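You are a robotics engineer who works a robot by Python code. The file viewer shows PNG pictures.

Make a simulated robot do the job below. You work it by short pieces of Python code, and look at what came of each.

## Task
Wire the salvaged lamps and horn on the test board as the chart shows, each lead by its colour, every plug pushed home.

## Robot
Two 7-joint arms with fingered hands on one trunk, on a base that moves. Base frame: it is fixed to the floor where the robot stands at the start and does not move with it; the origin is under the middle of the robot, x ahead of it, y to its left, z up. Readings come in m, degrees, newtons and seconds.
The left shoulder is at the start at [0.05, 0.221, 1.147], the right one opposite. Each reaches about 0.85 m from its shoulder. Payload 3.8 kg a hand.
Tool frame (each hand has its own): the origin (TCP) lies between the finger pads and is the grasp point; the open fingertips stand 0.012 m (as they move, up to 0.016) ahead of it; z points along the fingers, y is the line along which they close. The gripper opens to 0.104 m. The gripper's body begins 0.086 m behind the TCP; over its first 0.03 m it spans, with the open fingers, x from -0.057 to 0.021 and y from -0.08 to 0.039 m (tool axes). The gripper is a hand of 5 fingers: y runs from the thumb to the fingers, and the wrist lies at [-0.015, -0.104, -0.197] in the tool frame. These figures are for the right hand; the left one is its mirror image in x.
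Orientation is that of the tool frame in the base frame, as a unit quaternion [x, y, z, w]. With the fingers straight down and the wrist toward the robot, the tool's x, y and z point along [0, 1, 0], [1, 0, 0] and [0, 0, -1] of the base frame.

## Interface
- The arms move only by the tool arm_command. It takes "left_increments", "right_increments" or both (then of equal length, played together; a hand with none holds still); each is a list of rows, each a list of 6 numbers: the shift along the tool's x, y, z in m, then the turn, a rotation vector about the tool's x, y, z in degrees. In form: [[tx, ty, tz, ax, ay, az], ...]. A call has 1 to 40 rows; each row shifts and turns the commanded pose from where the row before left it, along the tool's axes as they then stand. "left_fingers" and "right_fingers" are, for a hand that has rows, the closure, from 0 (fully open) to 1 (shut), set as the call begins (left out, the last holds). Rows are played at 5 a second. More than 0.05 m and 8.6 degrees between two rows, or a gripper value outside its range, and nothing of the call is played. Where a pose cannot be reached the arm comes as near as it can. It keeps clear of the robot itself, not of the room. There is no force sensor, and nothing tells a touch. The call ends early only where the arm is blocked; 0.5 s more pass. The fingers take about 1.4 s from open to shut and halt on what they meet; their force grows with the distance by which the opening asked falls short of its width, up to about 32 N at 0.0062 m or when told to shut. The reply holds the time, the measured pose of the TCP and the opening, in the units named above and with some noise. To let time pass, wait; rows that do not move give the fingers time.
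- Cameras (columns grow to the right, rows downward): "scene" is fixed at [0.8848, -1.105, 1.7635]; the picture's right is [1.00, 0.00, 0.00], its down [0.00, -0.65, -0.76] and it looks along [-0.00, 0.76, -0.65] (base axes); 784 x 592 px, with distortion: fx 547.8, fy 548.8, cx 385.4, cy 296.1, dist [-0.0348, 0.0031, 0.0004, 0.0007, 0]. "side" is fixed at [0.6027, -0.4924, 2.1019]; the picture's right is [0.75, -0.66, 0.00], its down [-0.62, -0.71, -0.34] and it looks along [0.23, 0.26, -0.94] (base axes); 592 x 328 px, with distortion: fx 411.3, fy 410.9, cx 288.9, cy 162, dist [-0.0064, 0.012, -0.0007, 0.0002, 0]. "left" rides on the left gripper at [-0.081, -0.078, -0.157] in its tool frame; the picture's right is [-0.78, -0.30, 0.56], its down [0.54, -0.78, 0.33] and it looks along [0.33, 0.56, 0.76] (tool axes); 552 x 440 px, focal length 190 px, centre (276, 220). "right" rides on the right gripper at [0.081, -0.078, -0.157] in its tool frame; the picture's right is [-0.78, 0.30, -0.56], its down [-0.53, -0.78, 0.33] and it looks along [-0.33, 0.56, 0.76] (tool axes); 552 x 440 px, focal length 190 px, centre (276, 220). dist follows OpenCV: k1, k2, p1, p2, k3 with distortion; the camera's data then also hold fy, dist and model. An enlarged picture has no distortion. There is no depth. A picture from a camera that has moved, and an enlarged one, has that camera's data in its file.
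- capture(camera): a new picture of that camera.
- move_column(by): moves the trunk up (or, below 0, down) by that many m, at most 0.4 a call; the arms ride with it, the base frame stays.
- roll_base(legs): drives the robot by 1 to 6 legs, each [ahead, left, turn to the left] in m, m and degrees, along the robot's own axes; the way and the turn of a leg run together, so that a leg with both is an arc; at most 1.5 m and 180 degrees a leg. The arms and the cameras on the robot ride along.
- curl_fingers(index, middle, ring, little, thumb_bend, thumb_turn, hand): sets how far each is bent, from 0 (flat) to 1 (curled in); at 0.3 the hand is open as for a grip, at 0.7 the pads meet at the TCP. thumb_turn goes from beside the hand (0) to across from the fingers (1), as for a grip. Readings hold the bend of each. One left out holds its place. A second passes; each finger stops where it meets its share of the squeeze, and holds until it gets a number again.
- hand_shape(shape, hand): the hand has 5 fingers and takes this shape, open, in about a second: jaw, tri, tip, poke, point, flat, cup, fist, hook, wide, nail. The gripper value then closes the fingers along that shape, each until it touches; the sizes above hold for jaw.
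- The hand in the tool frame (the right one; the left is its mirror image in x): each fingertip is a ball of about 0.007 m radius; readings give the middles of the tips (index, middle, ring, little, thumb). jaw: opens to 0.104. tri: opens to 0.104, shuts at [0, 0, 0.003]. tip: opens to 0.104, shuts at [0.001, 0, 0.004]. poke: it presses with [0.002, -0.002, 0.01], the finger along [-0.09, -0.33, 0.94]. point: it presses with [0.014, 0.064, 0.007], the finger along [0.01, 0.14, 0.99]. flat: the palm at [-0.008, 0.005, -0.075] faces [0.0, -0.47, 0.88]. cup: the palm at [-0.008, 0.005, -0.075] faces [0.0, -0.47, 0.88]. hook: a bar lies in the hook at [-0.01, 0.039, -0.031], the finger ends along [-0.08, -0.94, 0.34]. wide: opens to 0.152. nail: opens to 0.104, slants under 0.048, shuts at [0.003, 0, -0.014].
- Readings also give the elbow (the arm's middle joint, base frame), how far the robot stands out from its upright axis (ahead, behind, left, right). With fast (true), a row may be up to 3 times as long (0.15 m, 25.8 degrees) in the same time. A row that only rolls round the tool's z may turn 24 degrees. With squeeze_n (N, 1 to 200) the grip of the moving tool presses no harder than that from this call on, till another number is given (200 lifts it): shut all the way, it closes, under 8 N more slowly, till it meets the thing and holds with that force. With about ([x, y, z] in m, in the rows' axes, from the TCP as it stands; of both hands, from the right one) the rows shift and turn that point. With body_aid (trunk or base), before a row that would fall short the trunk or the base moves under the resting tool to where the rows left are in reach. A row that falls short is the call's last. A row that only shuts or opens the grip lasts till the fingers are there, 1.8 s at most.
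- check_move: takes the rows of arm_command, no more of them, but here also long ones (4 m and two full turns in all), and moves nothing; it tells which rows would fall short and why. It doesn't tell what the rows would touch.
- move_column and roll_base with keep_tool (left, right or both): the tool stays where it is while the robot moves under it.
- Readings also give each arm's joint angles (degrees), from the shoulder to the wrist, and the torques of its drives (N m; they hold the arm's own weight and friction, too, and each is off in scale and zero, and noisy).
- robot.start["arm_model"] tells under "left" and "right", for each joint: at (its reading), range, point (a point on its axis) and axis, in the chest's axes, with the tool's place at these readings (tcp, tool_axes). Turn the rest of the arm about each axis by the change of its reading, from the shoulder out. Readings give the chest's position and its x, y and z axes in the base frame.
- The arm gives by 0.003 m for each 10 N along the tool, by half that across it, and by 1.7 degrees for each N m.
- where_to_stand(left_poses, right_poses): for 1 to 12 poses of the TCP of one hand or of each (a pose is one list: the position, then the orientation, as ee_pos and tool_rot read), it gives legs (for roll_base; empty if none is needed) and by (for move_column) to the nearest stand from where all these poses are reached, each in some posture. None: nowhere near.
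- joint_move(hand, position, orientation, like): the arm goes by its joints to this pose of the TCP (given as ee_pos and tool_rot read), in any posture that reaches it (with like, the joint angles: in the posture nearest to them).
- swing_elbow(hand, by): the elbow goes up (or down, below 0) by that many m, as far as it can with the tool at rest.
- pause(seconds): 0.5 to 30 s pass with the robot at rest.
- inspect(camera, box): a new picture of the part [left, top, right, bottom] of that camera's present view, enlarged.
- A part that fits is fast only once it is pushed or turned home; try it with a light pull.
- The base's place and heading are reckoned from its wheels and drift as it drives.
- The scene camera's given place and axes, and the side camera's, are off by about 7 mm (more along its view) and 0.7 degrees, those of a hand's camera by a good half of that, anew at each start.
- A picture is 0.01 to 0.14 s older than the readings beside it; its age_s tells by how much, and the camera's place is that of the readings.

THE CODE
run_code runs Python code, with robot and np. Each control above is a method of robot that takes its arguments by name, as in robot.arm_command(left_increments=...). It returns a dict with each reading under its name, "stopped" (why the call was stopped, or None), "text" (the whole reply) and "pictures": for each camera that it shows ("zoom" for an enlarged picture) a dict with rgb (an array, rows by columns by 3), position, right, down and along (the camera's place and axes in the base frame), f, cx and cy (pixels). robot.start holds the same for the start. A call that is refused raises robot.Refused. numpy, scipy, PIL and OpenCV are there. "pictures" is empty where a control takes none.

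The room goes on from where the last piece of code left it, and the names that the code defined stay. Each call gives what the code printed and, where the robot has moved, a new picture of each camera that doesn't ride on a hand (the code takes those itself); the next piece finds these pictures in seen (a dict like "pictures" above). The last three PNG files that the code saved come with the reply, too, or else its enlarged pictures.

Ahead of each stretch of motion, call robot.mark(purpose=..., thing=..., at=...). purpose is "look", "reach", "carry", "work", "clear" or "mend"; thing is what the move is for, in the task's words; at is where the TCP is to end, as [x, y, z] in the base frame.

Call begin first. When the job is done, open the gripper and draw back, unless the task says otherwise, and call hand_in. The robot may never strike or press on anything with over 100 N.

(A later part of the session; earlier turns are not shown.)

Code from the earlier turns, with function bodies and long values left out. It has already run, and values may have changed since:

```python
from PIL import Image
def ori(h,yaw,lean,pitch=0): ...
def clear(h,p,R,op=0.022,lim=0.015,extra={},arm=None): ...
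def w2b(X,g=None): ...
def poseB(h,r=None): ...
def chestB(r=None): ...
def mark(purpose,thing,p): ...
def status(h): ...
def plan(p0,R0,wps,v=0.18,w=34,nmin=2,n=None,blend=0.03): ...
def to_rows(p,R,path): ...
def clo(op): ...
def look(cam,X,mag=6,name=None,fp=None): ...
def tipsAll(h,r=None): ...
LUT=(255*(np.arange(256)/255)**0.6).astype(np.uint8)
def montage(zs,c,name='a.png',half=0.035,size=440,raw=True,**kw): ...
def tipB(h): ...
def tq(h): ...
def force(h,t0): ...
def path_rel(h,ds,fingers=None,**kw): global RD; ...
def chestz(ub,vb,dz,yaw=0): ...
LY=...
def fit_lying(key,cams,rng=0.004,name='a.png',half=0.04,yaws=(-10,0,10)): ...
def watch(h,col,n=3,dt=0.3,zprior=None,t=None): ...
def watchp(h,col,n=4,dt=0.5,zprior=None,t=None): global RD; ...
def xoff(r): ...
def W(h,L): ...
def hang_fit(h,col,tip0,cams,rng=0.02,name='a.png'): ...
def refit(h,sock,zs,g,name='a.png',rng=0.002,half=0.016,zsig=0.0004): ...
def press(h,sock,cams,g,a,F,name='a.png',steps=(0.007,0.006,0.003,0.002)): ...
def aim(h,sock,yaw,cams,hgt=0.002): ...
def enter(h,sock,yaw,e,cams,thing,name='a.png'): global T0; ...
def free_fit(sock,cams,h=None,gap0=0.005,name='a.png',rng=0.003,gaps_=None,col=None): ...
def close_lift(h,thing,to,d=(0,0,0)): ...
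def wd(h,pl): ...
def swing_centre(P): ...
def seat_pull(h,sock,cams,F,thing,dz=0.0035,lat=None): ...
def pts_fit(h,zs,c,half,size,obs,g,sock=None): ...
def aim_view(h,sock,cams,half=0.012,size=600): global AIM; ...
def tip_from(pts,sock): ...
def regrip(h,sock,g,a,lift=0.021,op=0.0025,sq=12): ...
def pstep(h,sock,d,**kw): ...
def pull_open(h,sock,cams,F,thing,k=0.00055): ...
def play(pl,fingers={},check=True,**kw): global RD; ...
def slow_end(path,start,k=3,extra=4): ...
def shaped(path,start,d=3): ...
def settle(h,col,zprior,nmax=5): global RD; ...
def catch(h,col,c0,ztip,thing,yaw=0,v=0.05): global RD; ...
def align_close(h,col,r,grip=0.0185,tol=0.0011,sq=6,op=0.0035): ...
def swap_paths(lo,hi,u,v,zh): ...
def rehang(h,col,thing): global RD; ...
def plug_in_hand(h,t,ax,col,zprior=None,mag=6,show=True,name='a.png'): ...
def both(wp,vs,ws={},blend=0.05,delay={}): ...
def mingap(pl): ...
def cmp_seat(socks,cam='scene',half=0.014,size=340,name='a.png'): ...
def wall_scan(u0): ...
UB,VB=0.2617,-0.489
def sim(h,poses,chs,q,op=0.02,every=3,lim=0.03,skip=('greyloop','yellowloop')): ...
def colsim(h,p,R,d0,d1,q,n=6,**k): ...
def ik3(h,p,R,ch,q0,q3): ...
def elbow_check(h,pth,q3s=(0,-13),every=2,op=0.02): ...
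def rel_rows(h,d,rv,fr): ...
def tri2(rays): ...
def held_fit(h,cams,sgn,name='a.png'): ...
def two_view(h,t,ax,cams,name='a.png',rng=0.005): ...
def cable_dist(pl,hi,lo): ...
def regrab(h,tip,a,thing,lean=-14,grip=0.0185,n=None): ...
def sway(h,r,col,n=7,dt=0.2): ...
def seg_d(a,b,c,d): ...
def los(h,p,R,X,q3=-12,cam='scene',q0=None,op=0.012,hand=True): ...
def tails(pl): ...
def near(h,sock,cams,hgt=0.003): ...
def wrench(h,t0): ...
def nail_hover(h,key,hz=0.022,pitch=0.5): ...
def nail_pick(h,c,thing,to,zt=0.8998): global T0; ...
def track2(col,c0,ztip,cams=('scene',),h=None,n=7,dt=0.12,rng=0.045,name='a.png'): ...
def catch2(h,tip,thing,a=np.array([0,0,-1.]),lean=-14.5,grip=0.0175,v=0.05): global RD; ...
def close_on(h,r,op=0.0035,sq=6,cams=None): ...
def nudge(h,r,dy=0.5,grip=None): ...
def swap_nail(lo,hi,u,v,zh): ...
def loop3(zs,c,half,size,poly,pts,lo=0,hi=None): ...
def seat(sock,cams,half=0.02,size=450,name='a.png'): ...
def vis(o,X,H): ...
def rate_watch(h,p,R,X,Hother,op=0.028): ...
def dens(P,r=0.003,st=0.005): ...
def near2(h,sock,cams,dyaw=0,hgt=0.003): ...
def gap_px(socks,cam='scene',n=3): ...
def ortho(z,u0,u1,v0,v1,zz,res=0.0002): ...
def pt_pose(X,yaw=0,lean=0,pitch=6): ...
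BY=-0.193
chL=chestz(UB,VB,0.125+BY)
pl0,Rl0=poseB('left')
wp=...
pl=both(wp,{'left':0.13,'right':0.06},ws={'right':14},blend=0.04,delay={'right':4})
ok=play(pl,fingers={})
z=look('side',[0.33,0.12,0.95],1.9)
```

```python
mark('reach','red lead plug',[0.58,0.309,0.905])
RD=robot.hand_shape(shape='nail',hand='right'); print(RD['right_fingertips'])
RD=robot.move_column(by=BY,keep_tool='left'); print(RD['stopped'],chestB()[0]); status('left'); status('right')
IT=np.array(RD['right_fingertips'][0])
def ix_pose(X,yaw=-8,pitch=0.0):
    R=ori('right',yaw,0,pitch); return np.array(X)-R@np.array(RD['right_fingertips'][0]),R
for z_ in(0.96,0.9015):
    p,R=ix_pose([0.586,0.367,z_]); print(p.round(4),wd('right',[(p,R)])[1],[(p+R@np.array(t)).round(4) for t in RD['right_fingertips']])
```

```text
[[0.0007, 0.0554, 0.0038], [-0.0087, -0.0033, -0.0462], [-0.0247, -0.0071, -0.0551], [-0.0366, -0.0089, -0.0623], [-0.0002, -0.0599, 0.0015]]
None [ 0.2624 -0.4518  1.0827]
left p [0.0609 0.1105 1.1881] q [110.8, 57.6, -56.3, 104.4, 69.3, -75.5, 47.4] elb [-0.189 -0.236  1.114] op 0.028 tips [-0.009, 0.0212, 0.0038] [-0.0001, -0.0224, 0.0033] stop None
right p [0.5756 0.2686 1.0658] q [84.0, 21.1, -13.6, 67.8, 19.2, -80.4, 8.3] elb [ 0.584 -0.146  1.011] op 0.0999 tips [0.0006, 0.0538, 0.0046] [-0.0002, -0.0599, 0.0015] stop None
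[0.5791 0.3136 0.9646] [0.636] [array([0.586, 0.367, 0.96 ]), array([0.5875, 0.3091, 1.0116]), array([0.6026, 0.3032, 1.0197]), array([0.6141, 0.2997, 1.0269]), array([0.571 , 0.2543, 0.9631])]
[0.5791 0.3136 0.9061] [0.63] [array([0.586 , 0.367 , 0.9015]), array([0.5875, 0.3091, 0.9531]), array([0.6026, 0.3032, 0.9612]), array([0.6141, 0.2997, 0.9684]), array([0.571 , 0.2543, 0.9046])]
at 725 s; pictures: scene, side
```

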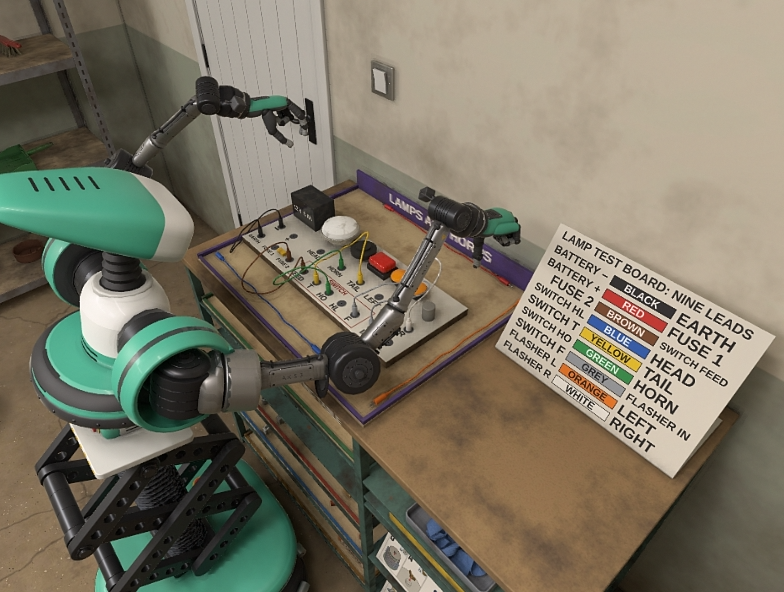

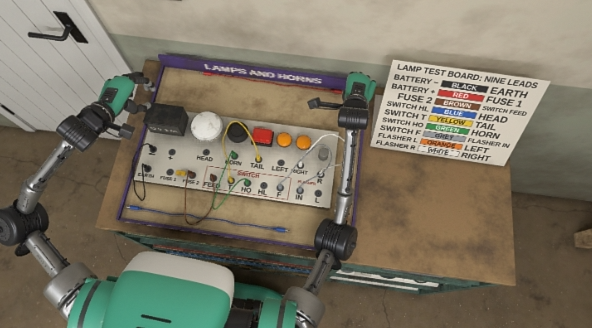

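```python
def ix_pose(X,yaw=-8,lean=0,pitch=0.0,it=None):
    R=ori('right',yaw,lean,pitch); return np.array(X)-R@np.array(RD['right_fingertips'][0] if it is None else it),R
ch0=chestB(); 
for o in [(-8,0,1.4),(-4,12,1.4),(0,15,1.4),(0,20,1.4),(5,25,1.4),(-5,10,6),(-5,10,8)]:
    p,R=ix_pose([0.586,0.3675,0.9015],*o); out=[]
    for dz in(-0.063,-0.083,-0.10):
        q,e,P=ik3('right',p,R,chestz(UB,VB,dz),[85,15,-12,35,20,-60,0],-12); out.append((round(np.linalg.norm(R@[-0.015,-0.104,-0.197]+p-P[1]),3),P[3].round(3).tolist()))
    print(o,'thumb z',(p+R@np.array(RD['right_fingertips'][4]))[2].round(4),wd('right',[(p,R)])[1],out)
T=np.array(tipsAll('right')); cc=T[0]+[0,-0.03,0.025]
montage([look('scene',cc,6),look('right',cc,2.5),look('left',cc,6)],cc,name='a.png',half=0.07,size=480,raw=False,balls=[T[0],T[4]])
```

```text
(-8, 0, 1.4) thumb z 0.9018 [0.626] [(np.float64(0.626), [0.528, -0.124, 1.086]), (np.float64(0.619), [0.536, -0.117, 1.04]), (np.float64(0.615), [0.541, -0.112, 1.014])]
(-4, 12, 1.4) thumb z 0.9019 [0.625] [(np.float64(0.625), [0.513, -0.122, 1.085]), (np.float64(0.618), [0.523, -0.115, 1.034]), (np.float64(0.613), [0.527, -0.11, 1.009])]
(0, 15, 1.4) thumb z 0.9019 [0.623] [(np.float64(0.622), [0.518, -0.122, 1.069]), (np.float64(0.616), [0.525, -0.116, 1.026]), (np.float64(0.611), [0.529, -0.111, 1.003])]
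(0, 20, 1.4) thumb z 0.9019 [0.621] [(np.float64(0.621), [0.512, -0.122, 1.056]), (np.float64(0.614), [0.518, -0.116, 1.019]), (np.float64(0.609), [0.522, -0.11, 0.996])]
(5, 25, 1.4) thumb z 0.9019 [0.615] [(np.float64(0.615), [0.516, -0.125, 1.031]), (np.float64(0.608), [0.521, -0.119, 1.002]), (np.float64(0.603), [0.524, -0.113, 0.982])]
(-5, 10, 6) thumb z 0.8928 [0.61] [(np.float64(0.61), [0.531, -0.13, 1.017]), (np.float64(0.603), [0.536, -0.124, 0.99]), (np.float64(0.597), [0.539, -0.117, 0.971])]
(-5, 10, 8) thumb z 0.8888 [0.603] [(np.float64(0.603), [0.535, -0.134, 1.001]), (np.float64(0.596), [0.539, -0.128, 0.976]), (np.float64(0.59), [0.542, -0.121, 0.958])]
at 725 s; pictures: a.png
```

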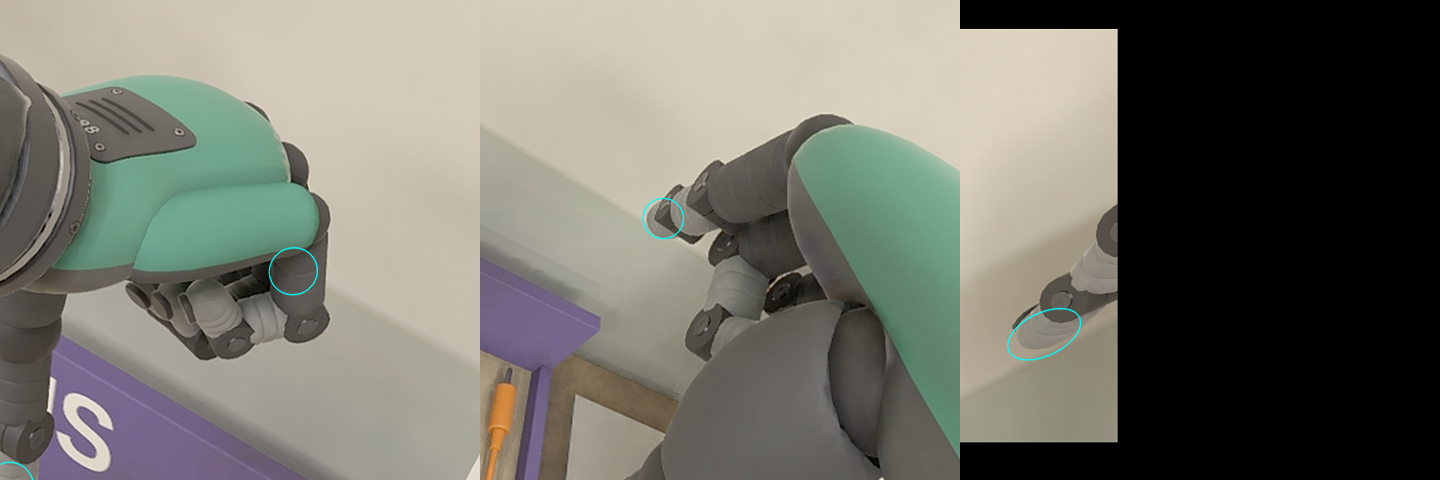

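```python
RD=robot.hand_shape(shape='point',hand='right'); print(RD['right_fingertips'])
hov,Rn=ix_pose([0.587,0.3605,0.922],-8,4,5.5); st=poseB('right')
pth=slow_end(plan(*st,[(hov+[0,-0.006,0.055],ori('right',-8,3,9)),(hov,Rn)],v=0.09,w=20,blend=0.03),st,k=2,extra=2); elbow_check('right',pth,q3s=(-10,),every=3)
print(wd('right',pth[::2])[1],wd('right',[ix_pose([0.587,0.368,0.9012],-8,4,5.5)])[1],[(hov+Rn@np.array(t)).round(3) for t in RD['right_fingertips']])
if max(wd('right',pth)[1])<0.614:
    print(play({'right':pth})); status('right'); T=np.array(tipsAll('right')); print(T.round(4))
    tipG,aG=fit_lying('redR',['right'],name=None,rng=0.004,yaws=(-3,0,3))
    c=np.array([0.57,0.362,0.91]); zs=[look(k,c,6 if k!='right' else 3.5) for k in('right','scene','left')]
    montage(zs,c,half=0.045,size=460,plugs=[(tipG,aG)],balls=[T[0],T[4]],raw=False)
```

```text
[[0.0142, 0.0635, -0.0012], [-0.01, -0.0079, -0.0523], [-0.0254, -0.0098, -0.0576], [-0.0367, -0.0098, -0.0623], [0.0197, 0.0329, -0.0268]]
-10 [(np.float64(1.003), 47, 0.548), (np.float64(1.0), 45, 0.563), (np.float64(1.003), 48, 0.584), (np.float64(0.999), 45, 0.594), (np.float64(0.999), 45, 0.596), (np.float64(0.999), 45, 0.596)]
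[0.548, 0.557, 0.571, 0.585, 0.593, 0.596, 0.596] [0.603] [array([0.587, 0.36 , 0.922]), array([0.597, 0.282, 0.968]), array([0.611, 0.278, 0.974]), array([0.622, 0.276, 0.979]), array([0.575, 0.329, 0.944])]
True
right p [0.5921 0.2952 0.9165] q [83.4, 17.1, -17.6, 45.2, 15.5, -71.0, 6.2] elb [ 0.565 -0.139  1.003] op 0.0961 tips [0.0138, 0.063, 0.0003] [0.0176, 0.031, -0.0257] stop None
[[0.5873 0.3593 0.9211]
 [0.5961 0.2818 0.9731]
 [0.6102 0.2764 0.9803]
 [0.6222 0.2743 0.9851]
 [0.577  0.3262 0.9437]]
fit n [55] inl 1.00
redR tip [0.573  0.3604 0.8994] axis [ 1.    -0.026  0.003] yaw -1.5 centre [0.5465 0.3611 0.8993]
at 730 s; pictures: scene, side, a.png
```

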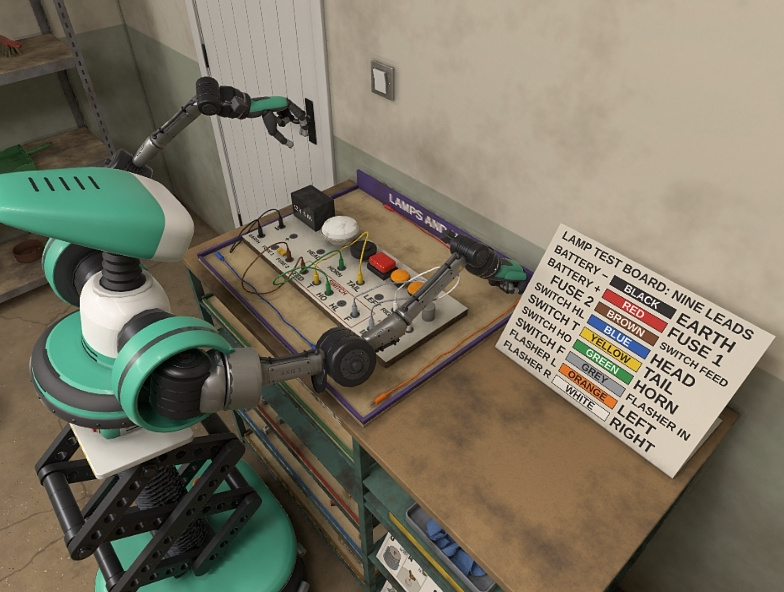

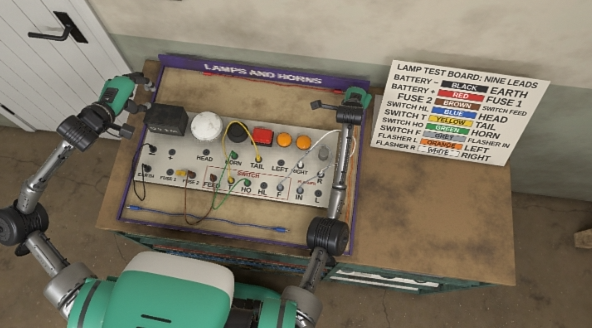

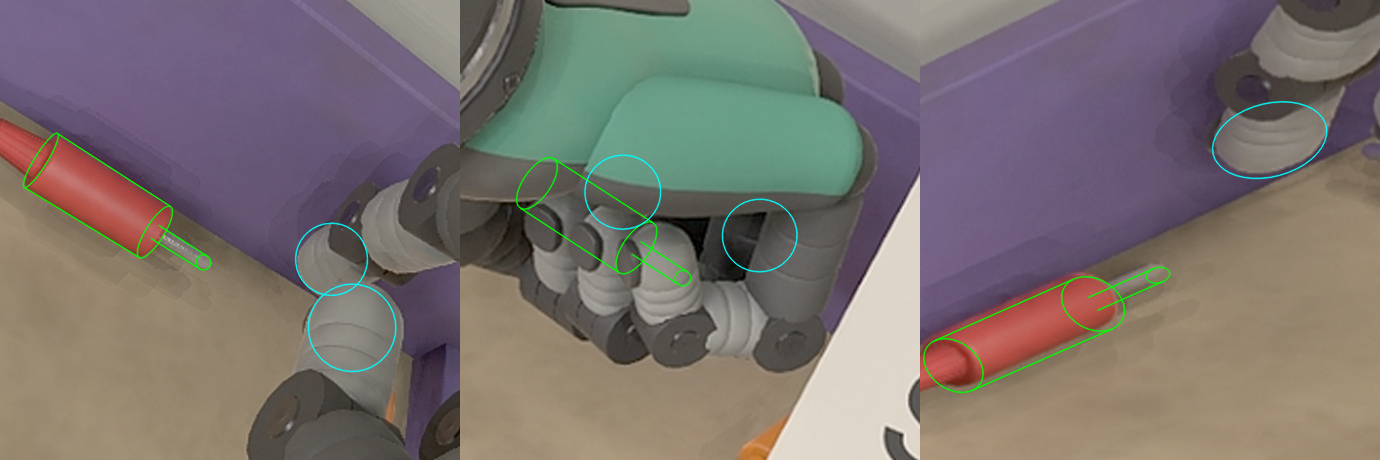

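```python
T0=tq('right'); t=np.array(tipsAll('right'))[0]; d=np.array([0.584,0.3664,0.9016])-t
mark('work','red lead plug: hook it away from the back wall',poseB('right')[0]+d)
path_rel('right',[d*[0,0.4,0.35],d*[0.2,0.35,0.33],d*[0.4,0.2,0.22],d*[0.4,0.05,0.10]])
def rk(name='a.png',c=None,key='redR',yaws=(-3,0,3),rng=0.004):
    T=np.array(tipsAll('right')); print('tip',T[0].round(4),RD['right_fingertips'][0],'F',force('right',T0).round(1),'elb',w2b(RD['right_elbow']).round(3))
    c=T[0]+[-0.015,-0.003,0.003] if c is None else c; zs=[look(k,c,6 if k!='right' else 4.5) for k in('right','left','side')]
    montage(zs,c,name=name,half=0.035,size=460,balls=[T[0]],raw=False); return zs,c
rk();
```

```text
tip [0.5835 0.3672 0.9013] [0.0138, 0.063, 0.0003] F [-0.4  0.7  0.1] elb [ 0.555 -0.137  1.001]
at 731 s; pictures: scene, side, a.png
```

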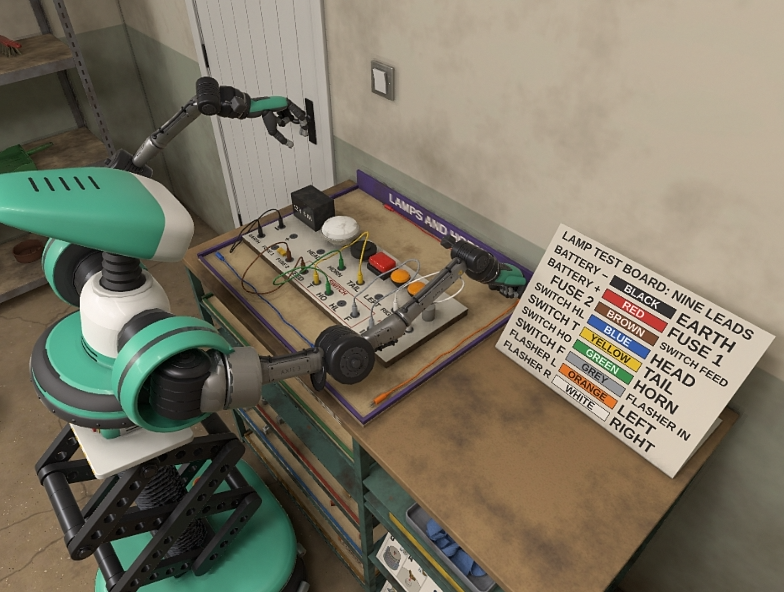

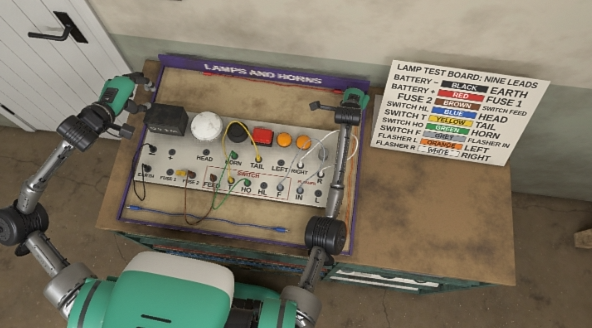

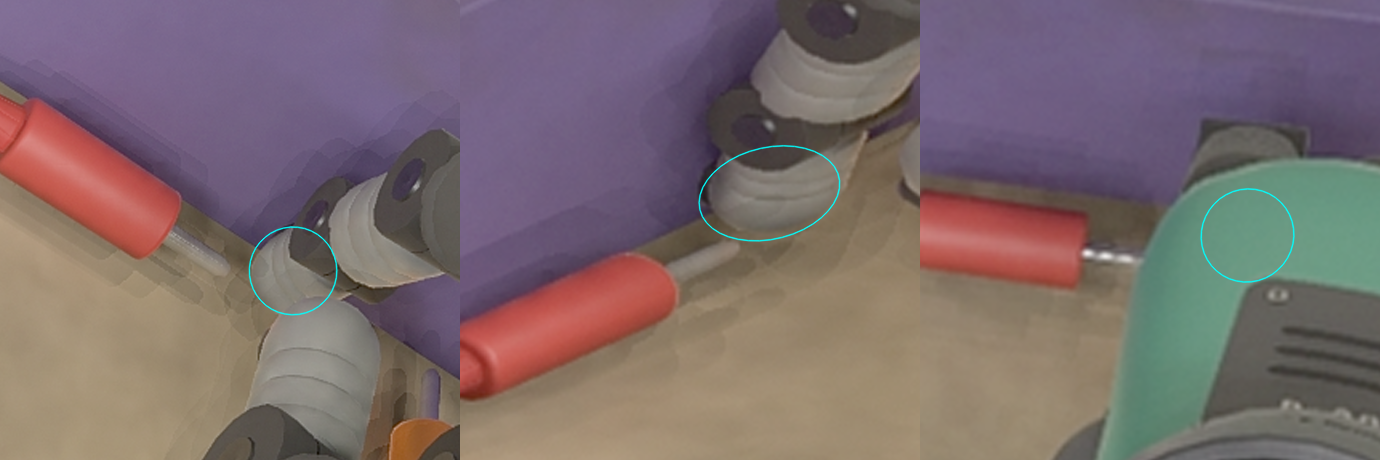

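```python
path_rel('right',[[-0.004,0,0],[-0.004,0,0],[-0.004,-0.0003,0],[-0.003,-0.0007,0]])
rk(); LYr=fit_lying('redR',['right'],name=None,rng=0.006,yaws=(-12,-8,-4,0))
```

```text
tip [0.5677 0.3661 0.9006] [0.0138, 0.063, 0.0003] F [-0.3  0.2 -0.2] elb [ 0.552 -0.137  0.997]
fit n [46] inl 0.91
redR tip [0.572  0.3573 0.8984] axis [ 0.999 -0.016 -0.031] yaw -0.9 centre [0.5455 0.3577 0.8992]
at 733 s; pictures: scene, side, a.png
```

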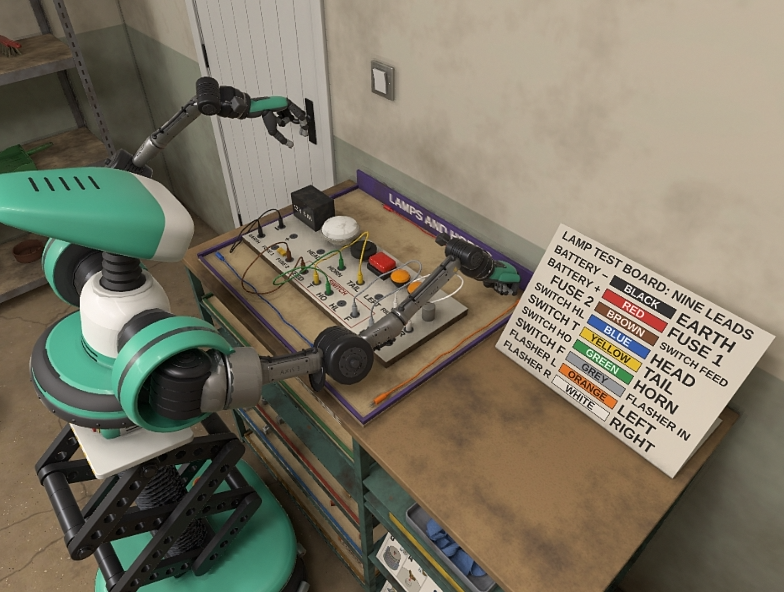

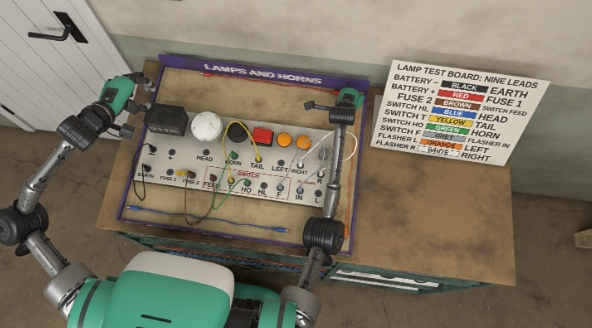

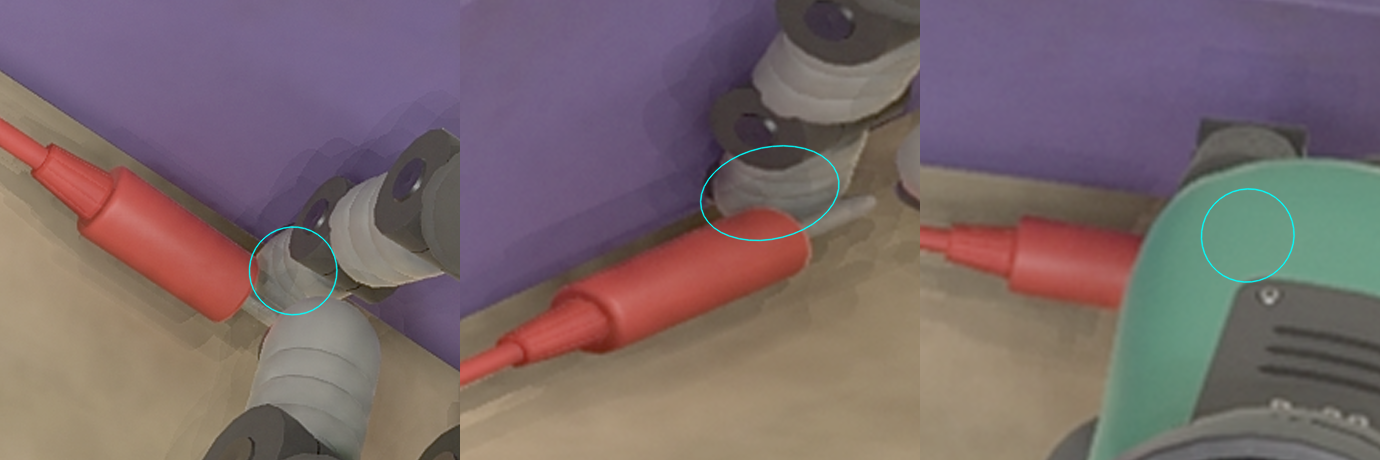

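```python
t=np.array(tipsAll('right'))[0]; S_=[0.05,0.15,0.28,0.42,0.56,0.70,0.82,0.92,0.98,1.0]
pth=[ix_pose([t[0]-0.002*min(1,s*4)-0.012*s*s,t[1]-0.068*s,0.9013],-8-8*s,4-2*s,5.5-8.5*s) for s in S_]
elbow_check('right',pth,q3s=(-12,),every=3); print(pth[-1][0])
mark('work','red lead plug: hook it away from the back wall',pth[-1][0])
print(play({'right':pth}))
zs,c=rk(name='b.png'); montage([look(k,c,4 if k!='right' else 2) for k in('right','left','side')],c+[-0.03,0,0],half=0.075,size=460,raw=False)
```

```text
-12 [(np.float64(0.992), 38, 0.596), (np.float64(0.976), 21, 0.581), (np.float64(0.963), 7, 0.565), (np.float64(0.958), 2, 0.558), (np.float64(0.958), 2, 0.558)]
[0.5496 0.2339 0.9054]
True
tip [0.555  0.2975 0.8999] [0.0138, 0.063, 0.0003] F [-0.6  0.   1.6] elb [ 0.558 -0.153  0.962]
at 735 s; pictures: scene, side, b.png, a.png
```

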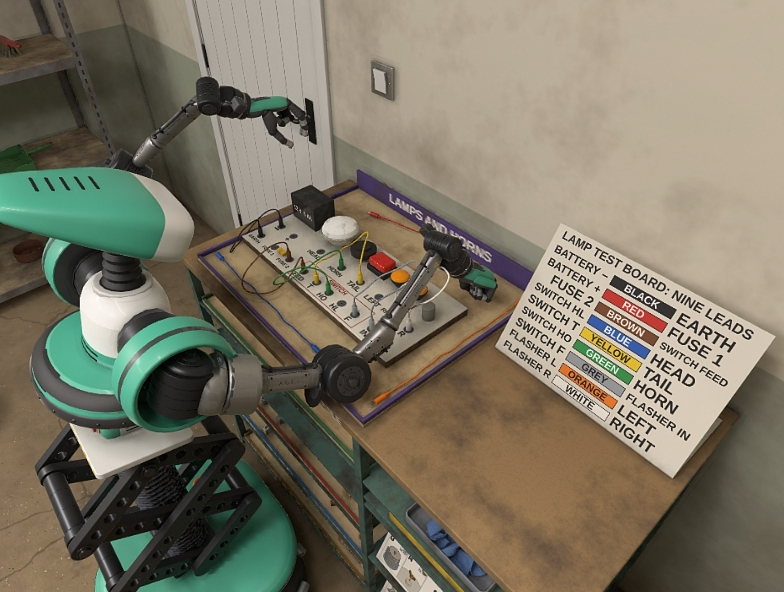

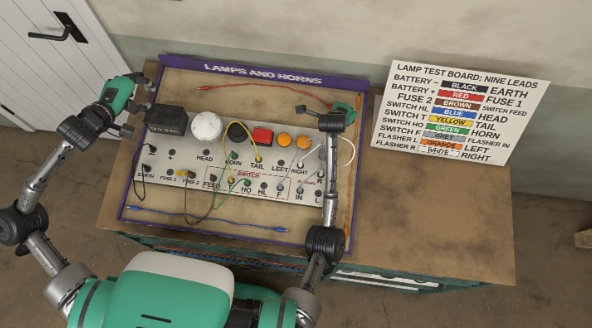

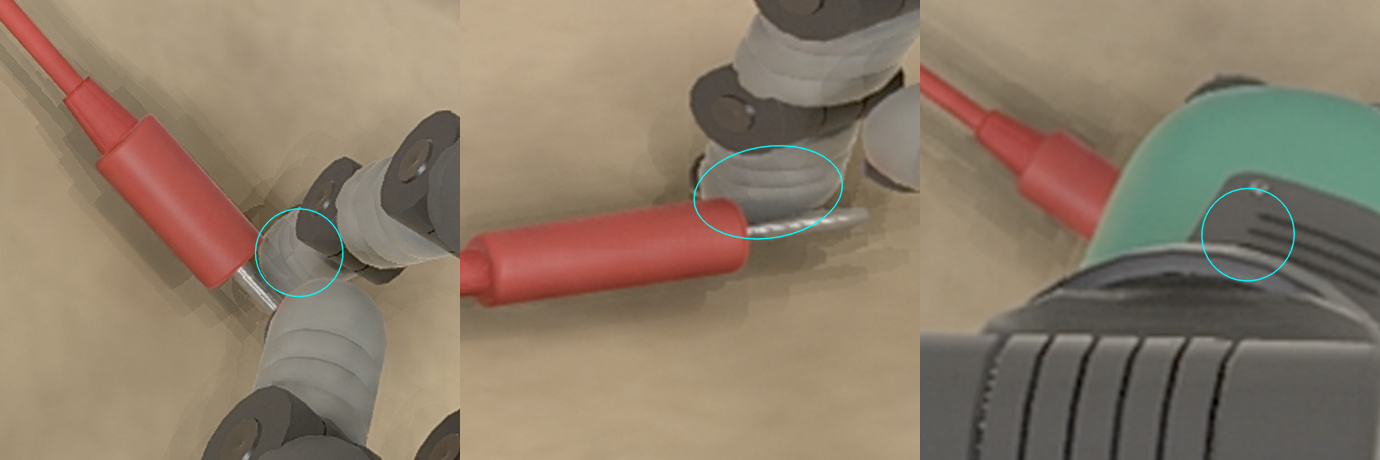

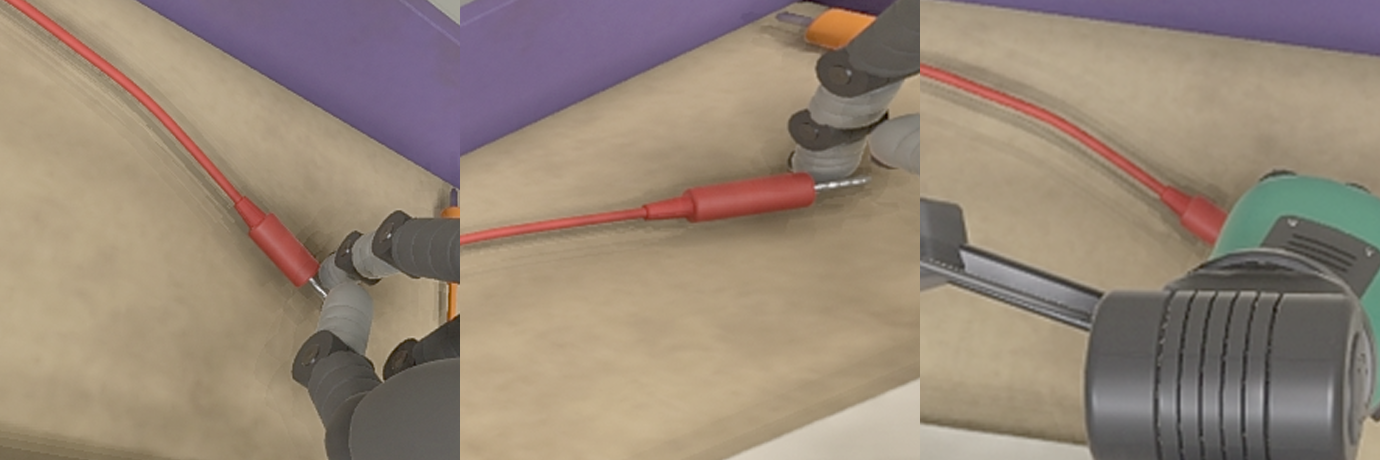

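```python
a0=np.array([np.cos(np.radians(-25)),np.sin(np.radians(-25)),0]); LY['redR']=(np.array([0.5365,0.298,0.899])+a0*0.0265,a0)
LY['redR']=fit_lying('redR',['right','left'],name='a.png',rng=0.007,yaws=(-10,-5,0,5,10))
e_=w2b(RD['right_elbow']); montage([look('scene',e_,4),look('left',e_,3)],e_-[0,0,0.02],name='b.png',half=0.12,size=600,raw=False)
print(tq('right')-T0)
hov,Rn=nail_hover('right','redR'); print(hov,wd('right',[(hov,Rn),(hov-[0,0,0.022],Rn)])[1])
```

```text
fit n [29, 33] inl 0.93
redR tip [0.56   0.2896 0.8977] axis [ 0.874 -0.485  0.033] yaw -29.1 centre [0.5368 0.3024 0.8968]
[-1.09  0.15  0.44 -0.69 -0.19 -0.19 -0.01]
[0.5394 0.301  0.9087] [0.616, 0.615]
at 735 s; pictures: a.png, b.png
```

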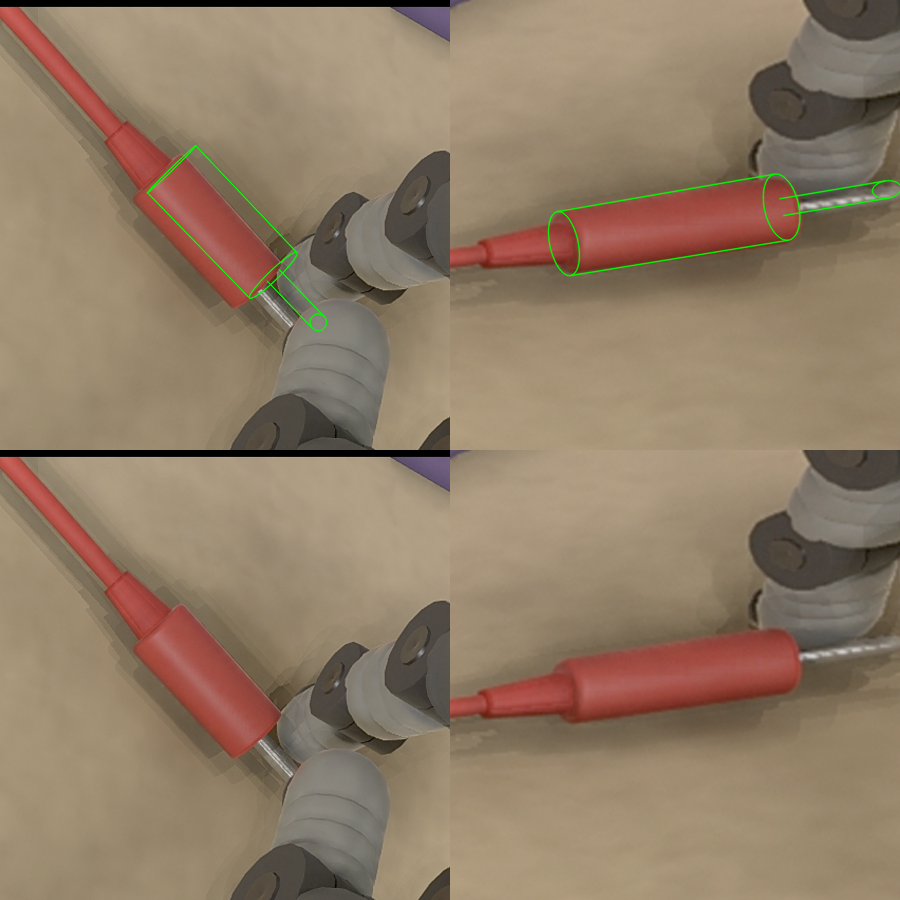

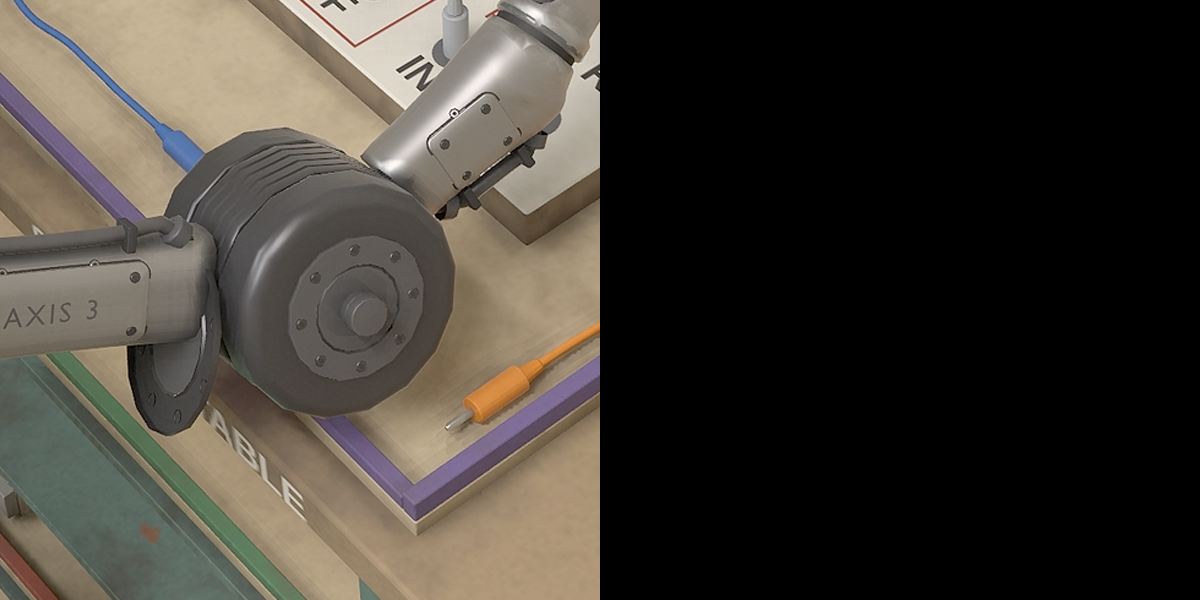

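```python
LY['redR']=fit_lying('redR',['right'],name=None,rng=0.005,yaws=(-3,0,3))
hov,Rn=nail_hover('right','redR',pitch=1.2); st=poseB('right')
up=hov+[-0.002,-0.012,0.028]
pth=plan(*st,[(st[0]+[0.002,0.008,0.02],st[1]),(up,ori('right',-26,0,3))],v=0.09,w=20,blend=0.015); print(wd('right',pth)[1],(up+ori('right',-26,0,3)@IT).round(3))
mark('reach','red lead plug',hov-[0,0,0.022])
if play({'right':pth}):
    RD=robot.hand_shape(shape='nail',hand='right')
    st=poseB('right'); pth=plan(*st,[(hov,Rn)],v=0.03,w=20,nmin=6)
    print(play({'right':pth},fingers={'right':clo(0.024)},squeeze_n=5)); status('right'); T=np.array(tipsAll('right')); print(T[[0,4]].round(4))
    tipG,aG=fit_lying('redR',['right'],name=None,rng=0.004,yaws=(-3,0,3))
    c=tipG-aG*0.0265+[0,0,0.012]; zs=[look(k,c,6 if k!='right' else 3.5) for k in('right','scene','left')]
    montage(zs,c,half=0.045,size=460,plugs=[(tipG,aG)],balls=[T[0],T[4]],raw=False)
```

```text
fit n [50] inl 0.88
redR tip [0.5564 0.2853 0.8983] axis [ 0.857 -0.515  0.032] yaw -31.0 centre [0.5337 0.2989 0.8974]
[0.56, 0.564, 0.571, 0.579, 0.586, 0.591, 0.592] [0.557 0.334 0.935]
True
right p [0.5348 0.2963 0.9089] q [89.2, 7.6, -20.7, 34.7, 1.4, -76.5, 35.2] elb [ 0.515 -0.123  1.028] op 0.0247 tips [0.002, 0.0188, -0.014] [0.0018, -0.0204, -0.0147] stop None
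[[0.5426 0.3132 0.9232]
 [0.5227 0.2795 0.9232]]
fit n [46] inl 0.96
redR tip [0.5566 0.2861 0.8971] axis [ 0.878 -0.48  -0.001] yaw -28.7 centre [0.5334 0.2989 0.8971]
at 740 s; pictures: scene, side, a.png
```

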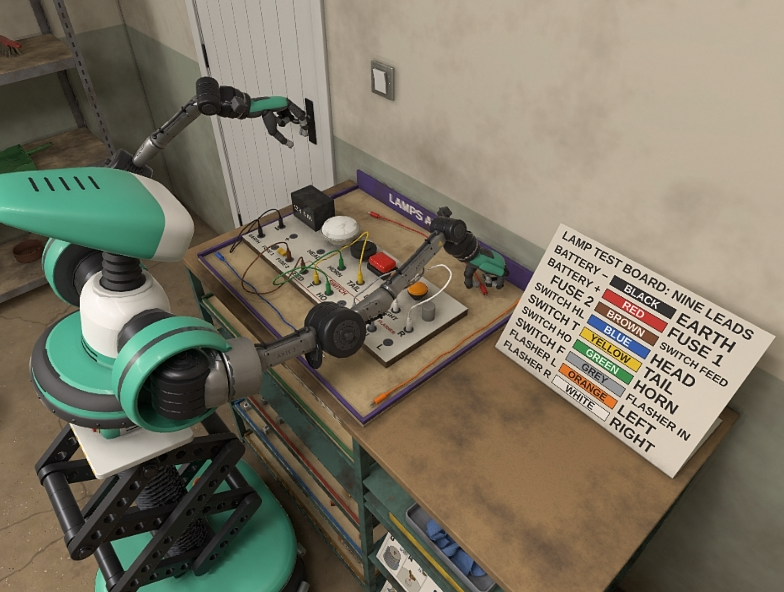

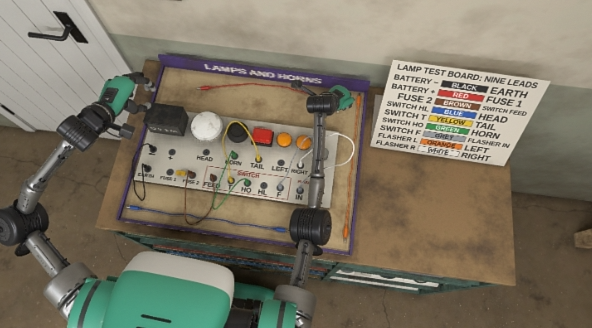

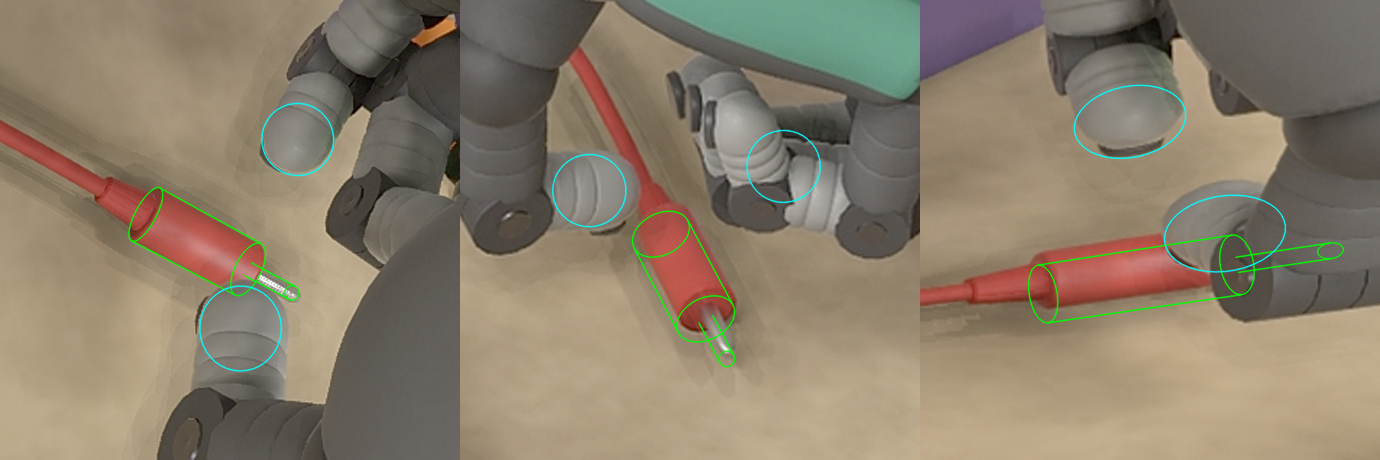

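```python
ok=nail_pick('right',[0.5326,0.2982],'red lead',[0.24,0.28,1.41]); print(ok)
T=np.array(tipsAll('right')); c=(T[0]+T[4])/2; montage([look(k,c,6 if k!='right' else 4) for k in('right','scene','left')],c,half=0.035,size=460,balls=[T[0],T[4]],raw=False); status('right')
zz=look('side',[0.2,0.3,0.9],3); Image.fromarray(ortho(zz,0.04,0.36,0.2,0.38,0.8975,0.0003)).save('b.png')
```

```text
[[0.5442 0.3154 0.8998]
 [0.524  0.2818 0.8998]] [-0.5 -0.8  1.6]
[[0.5435 0.3155 0.8993]
 [0.5244 0.282  0.8994]] [ 0.  -0.3  3.1]
closed [[0.0027, 0.0106, -0.0129], [0.0022, -0.0165, -0.0152]]
closed [[0.0043, 0.0091, -0.0139], [0.0029, -0.0134, -0.0145]]
lifted [[0.0043, 0.0091, -0.0139], [0.0029, -0.0134, -0.0145]]
True
right p [0.5365 0.2993 0.9158] q [91.5, 6.7, -20.5, 31.4, 0.9, -75.9, 35.4] elb [ 0.508 -0.122  1.042] op 0.0067 tips [0.0043, 0.0091, -0.0139] [0.0029, -0.0134, -0.0145] stop None
at 745 s; pictures: scene, side, a.png, b.png
```

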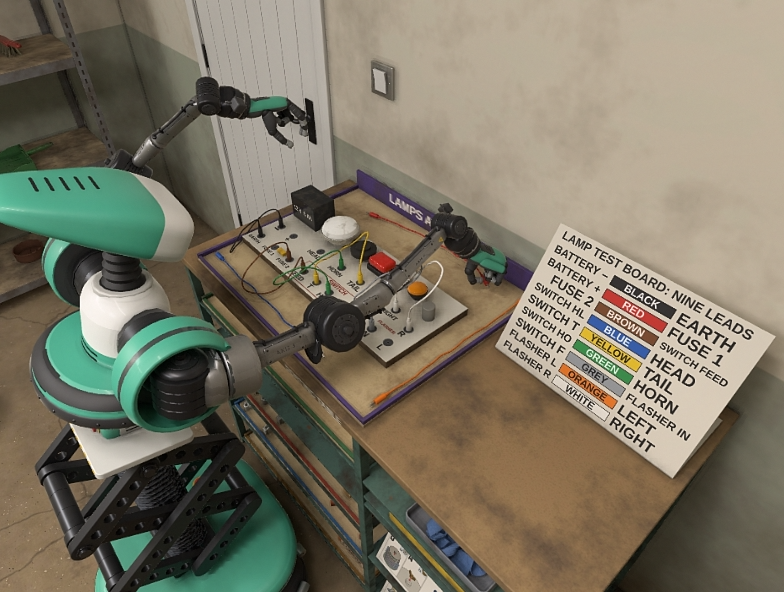

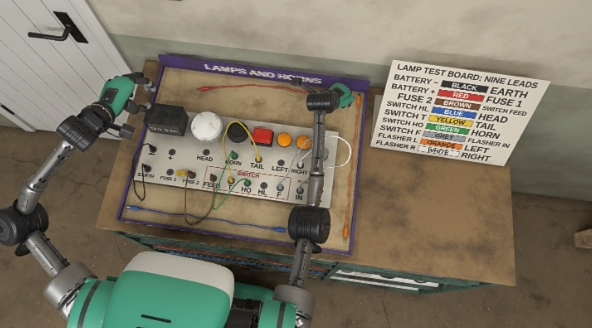

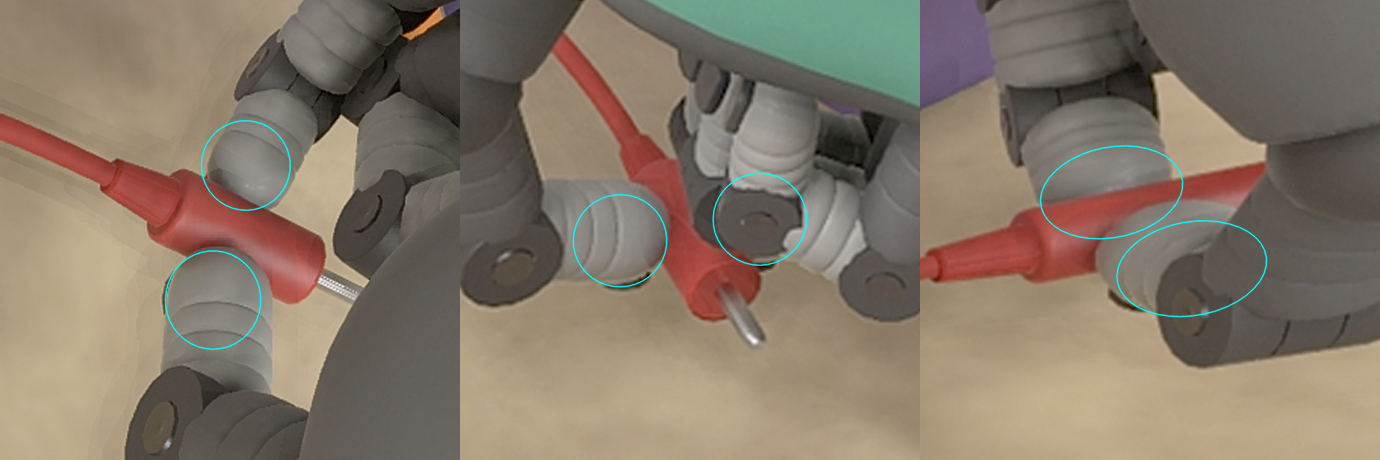

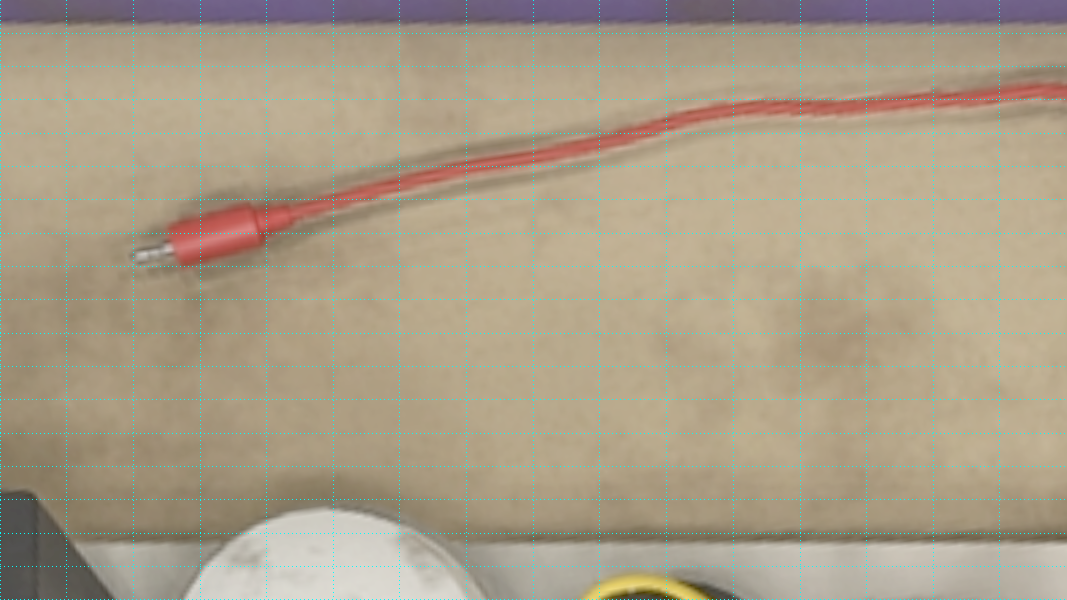

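```python
wpU=W('right',[((0.515,0.298,1.02),(-8,10,6)),((0.385,0.30,1.14),(42,42,12)),((0.225,0.292,1.225),(88,68,15))])
st=poseB('right'); pthU=slow_end(plan(*st,wpU,v=0.15,w=34,blend=0.06),st,k=2,extra=2); print(len(pthU)); elbow_check('right',pthU,q3s=(-10,-20),every=3,op=0.012)
m=mingap({'right':pthU,'left':[poseB('left')]*len(pthU)})
q,e,P=ik3('right',pthU[-1][0]+[0,0,-BY],pthU[-1][1],chestz(UB,VB,0.125),[90,0,-20,40,57,-49,-91],-20); d=np.linalg.norm(P[5]-P[1]); print(q.round(0),e,d)
print(robot.check_move(right_increments=to_rows(*st,pthU))['text'][:80])
```

```text
23
-10 [(np.float64(1.035), 61, 0.612), (np.float64(1.05), 86, 0.605), (np.float64(1.051), 91, 0.592), (np.float64(1.046), 94, 0.579), (np.float64(1.052), 99, 0.573), (np.float64(1.046), 93, 0.565), (np.float64(1.06), 106, 0.575), (np.float64(1.067), 112, 0.581), (np.float64(1.068), 112, 0.581)]
-20 [(np.float64(1.038), 65, 0.612), (np.float64(1.053), 91, 0.605), (np.float64(1.055), 97, 0.592), (np.float64(1.052), 97, 0.579), (np.float64(1.058), 101, 0.573), (np.float64(1.052), 98, 0.565), (np.float64(1.066), 109, 0.575), (np.float64(1.073), 114, 0.581), (np.float64(1.073), 115, 0.581)]
min gap 0.151 dist [0.58, 0.55, 0.52, 0.48, 0.44, 0.41, 0.37, 0.33, 0.29, 0.26, 0.25, 0.25]
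[ 105.  -11.  -20.   11.   64.  -38. -102.] 0.004864535269808896 0.6228483634715409
every row is in reach
right fingertips at the last pose, as now bent (base frame
at 745 s; pictures: scene, side
```

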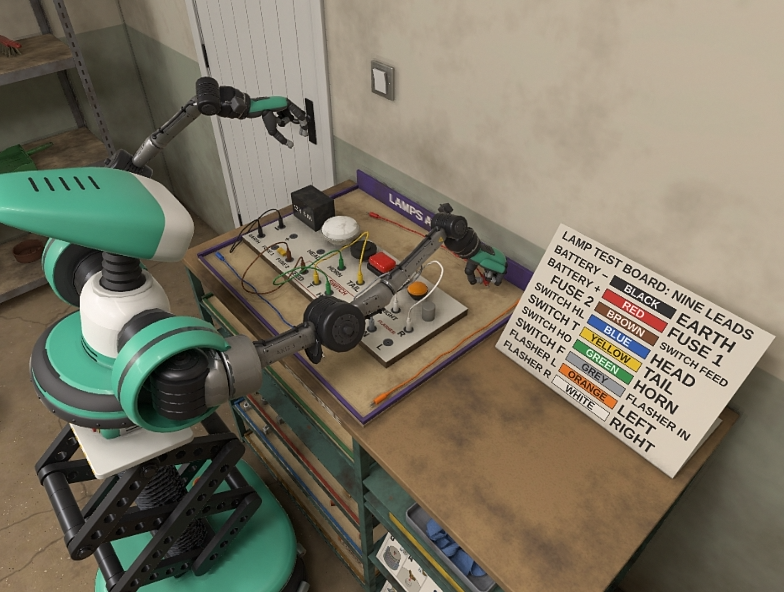

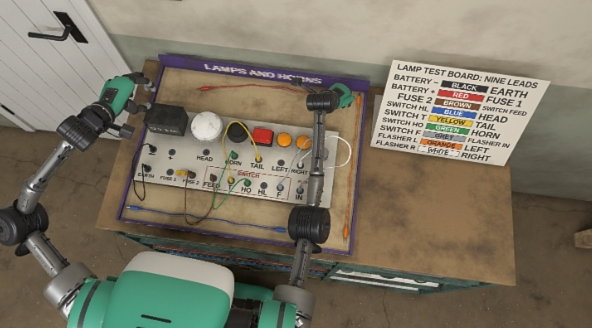

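```python
wpU=W('right',[((0.515,0.296,1.02),(-8,10,6)),((0.385,0.29,1.14),(42,42,12)),((0.228,0.272,1.225),(88,68,15))])
st=poseB('right'); pthU=slow_end(plan(*st,wpU,v=0.15,w=34,blend=0.06),st,k=2,extra=2)
q,e,P=ik3('right',pthU[-1][0]+[0,0,-BY],pthU[-1][1],chestz(UB,VB,0.125),[90,0,-20,40,57,-49,-91],-20); d=np.linalg.norm(P[5]-P[1]); print(q.round(0),e,d)
mark('carry','red lead',pthU[-1][0]+[0,0,-BY])
if d<0.613 and play({'right':pthU}):
    print(RD['right_fingertips'][0],RD['right_fingertips'][4])
    RD=robot.move_column(by=-BY,keep_tool='left'); print(RD['stopped'],chestB()[0]); status('left'); status('right')
```

```text
[ 93.  -7. -20.  35.  51. -45. -87.] 6.857353438781971e-07 0.6091008271471403
[0.0043, 0.0091, -0.0139] [0.0029, -0.0134, -0.0145]
None [ 0.2609 -0.5098  1.2842]
left p [0.0609 0.1086 1.1839] q [79.8, 63.5, -70.9, 108.9, 48.9, -48.6, 58.7] elb [-0.207 -0.312  1.262] op 0.028 tips [-0.009, 0.0212, 0.0038] [-0.0001, -0.0224, 0.0033] stop None
right p [0.2269 0.271  1.4162] q [93.1, -6.2, -24.1, 35.3, 54.4, -44.2, -85.7] elb [ 0.44  -0.181  1.319] op 0.0068 tips [0.0043, 0.0091, -0.0139] [0.0029, -0.0134, -0.0145] stop None
at 754 s; pictures: scene, side
```

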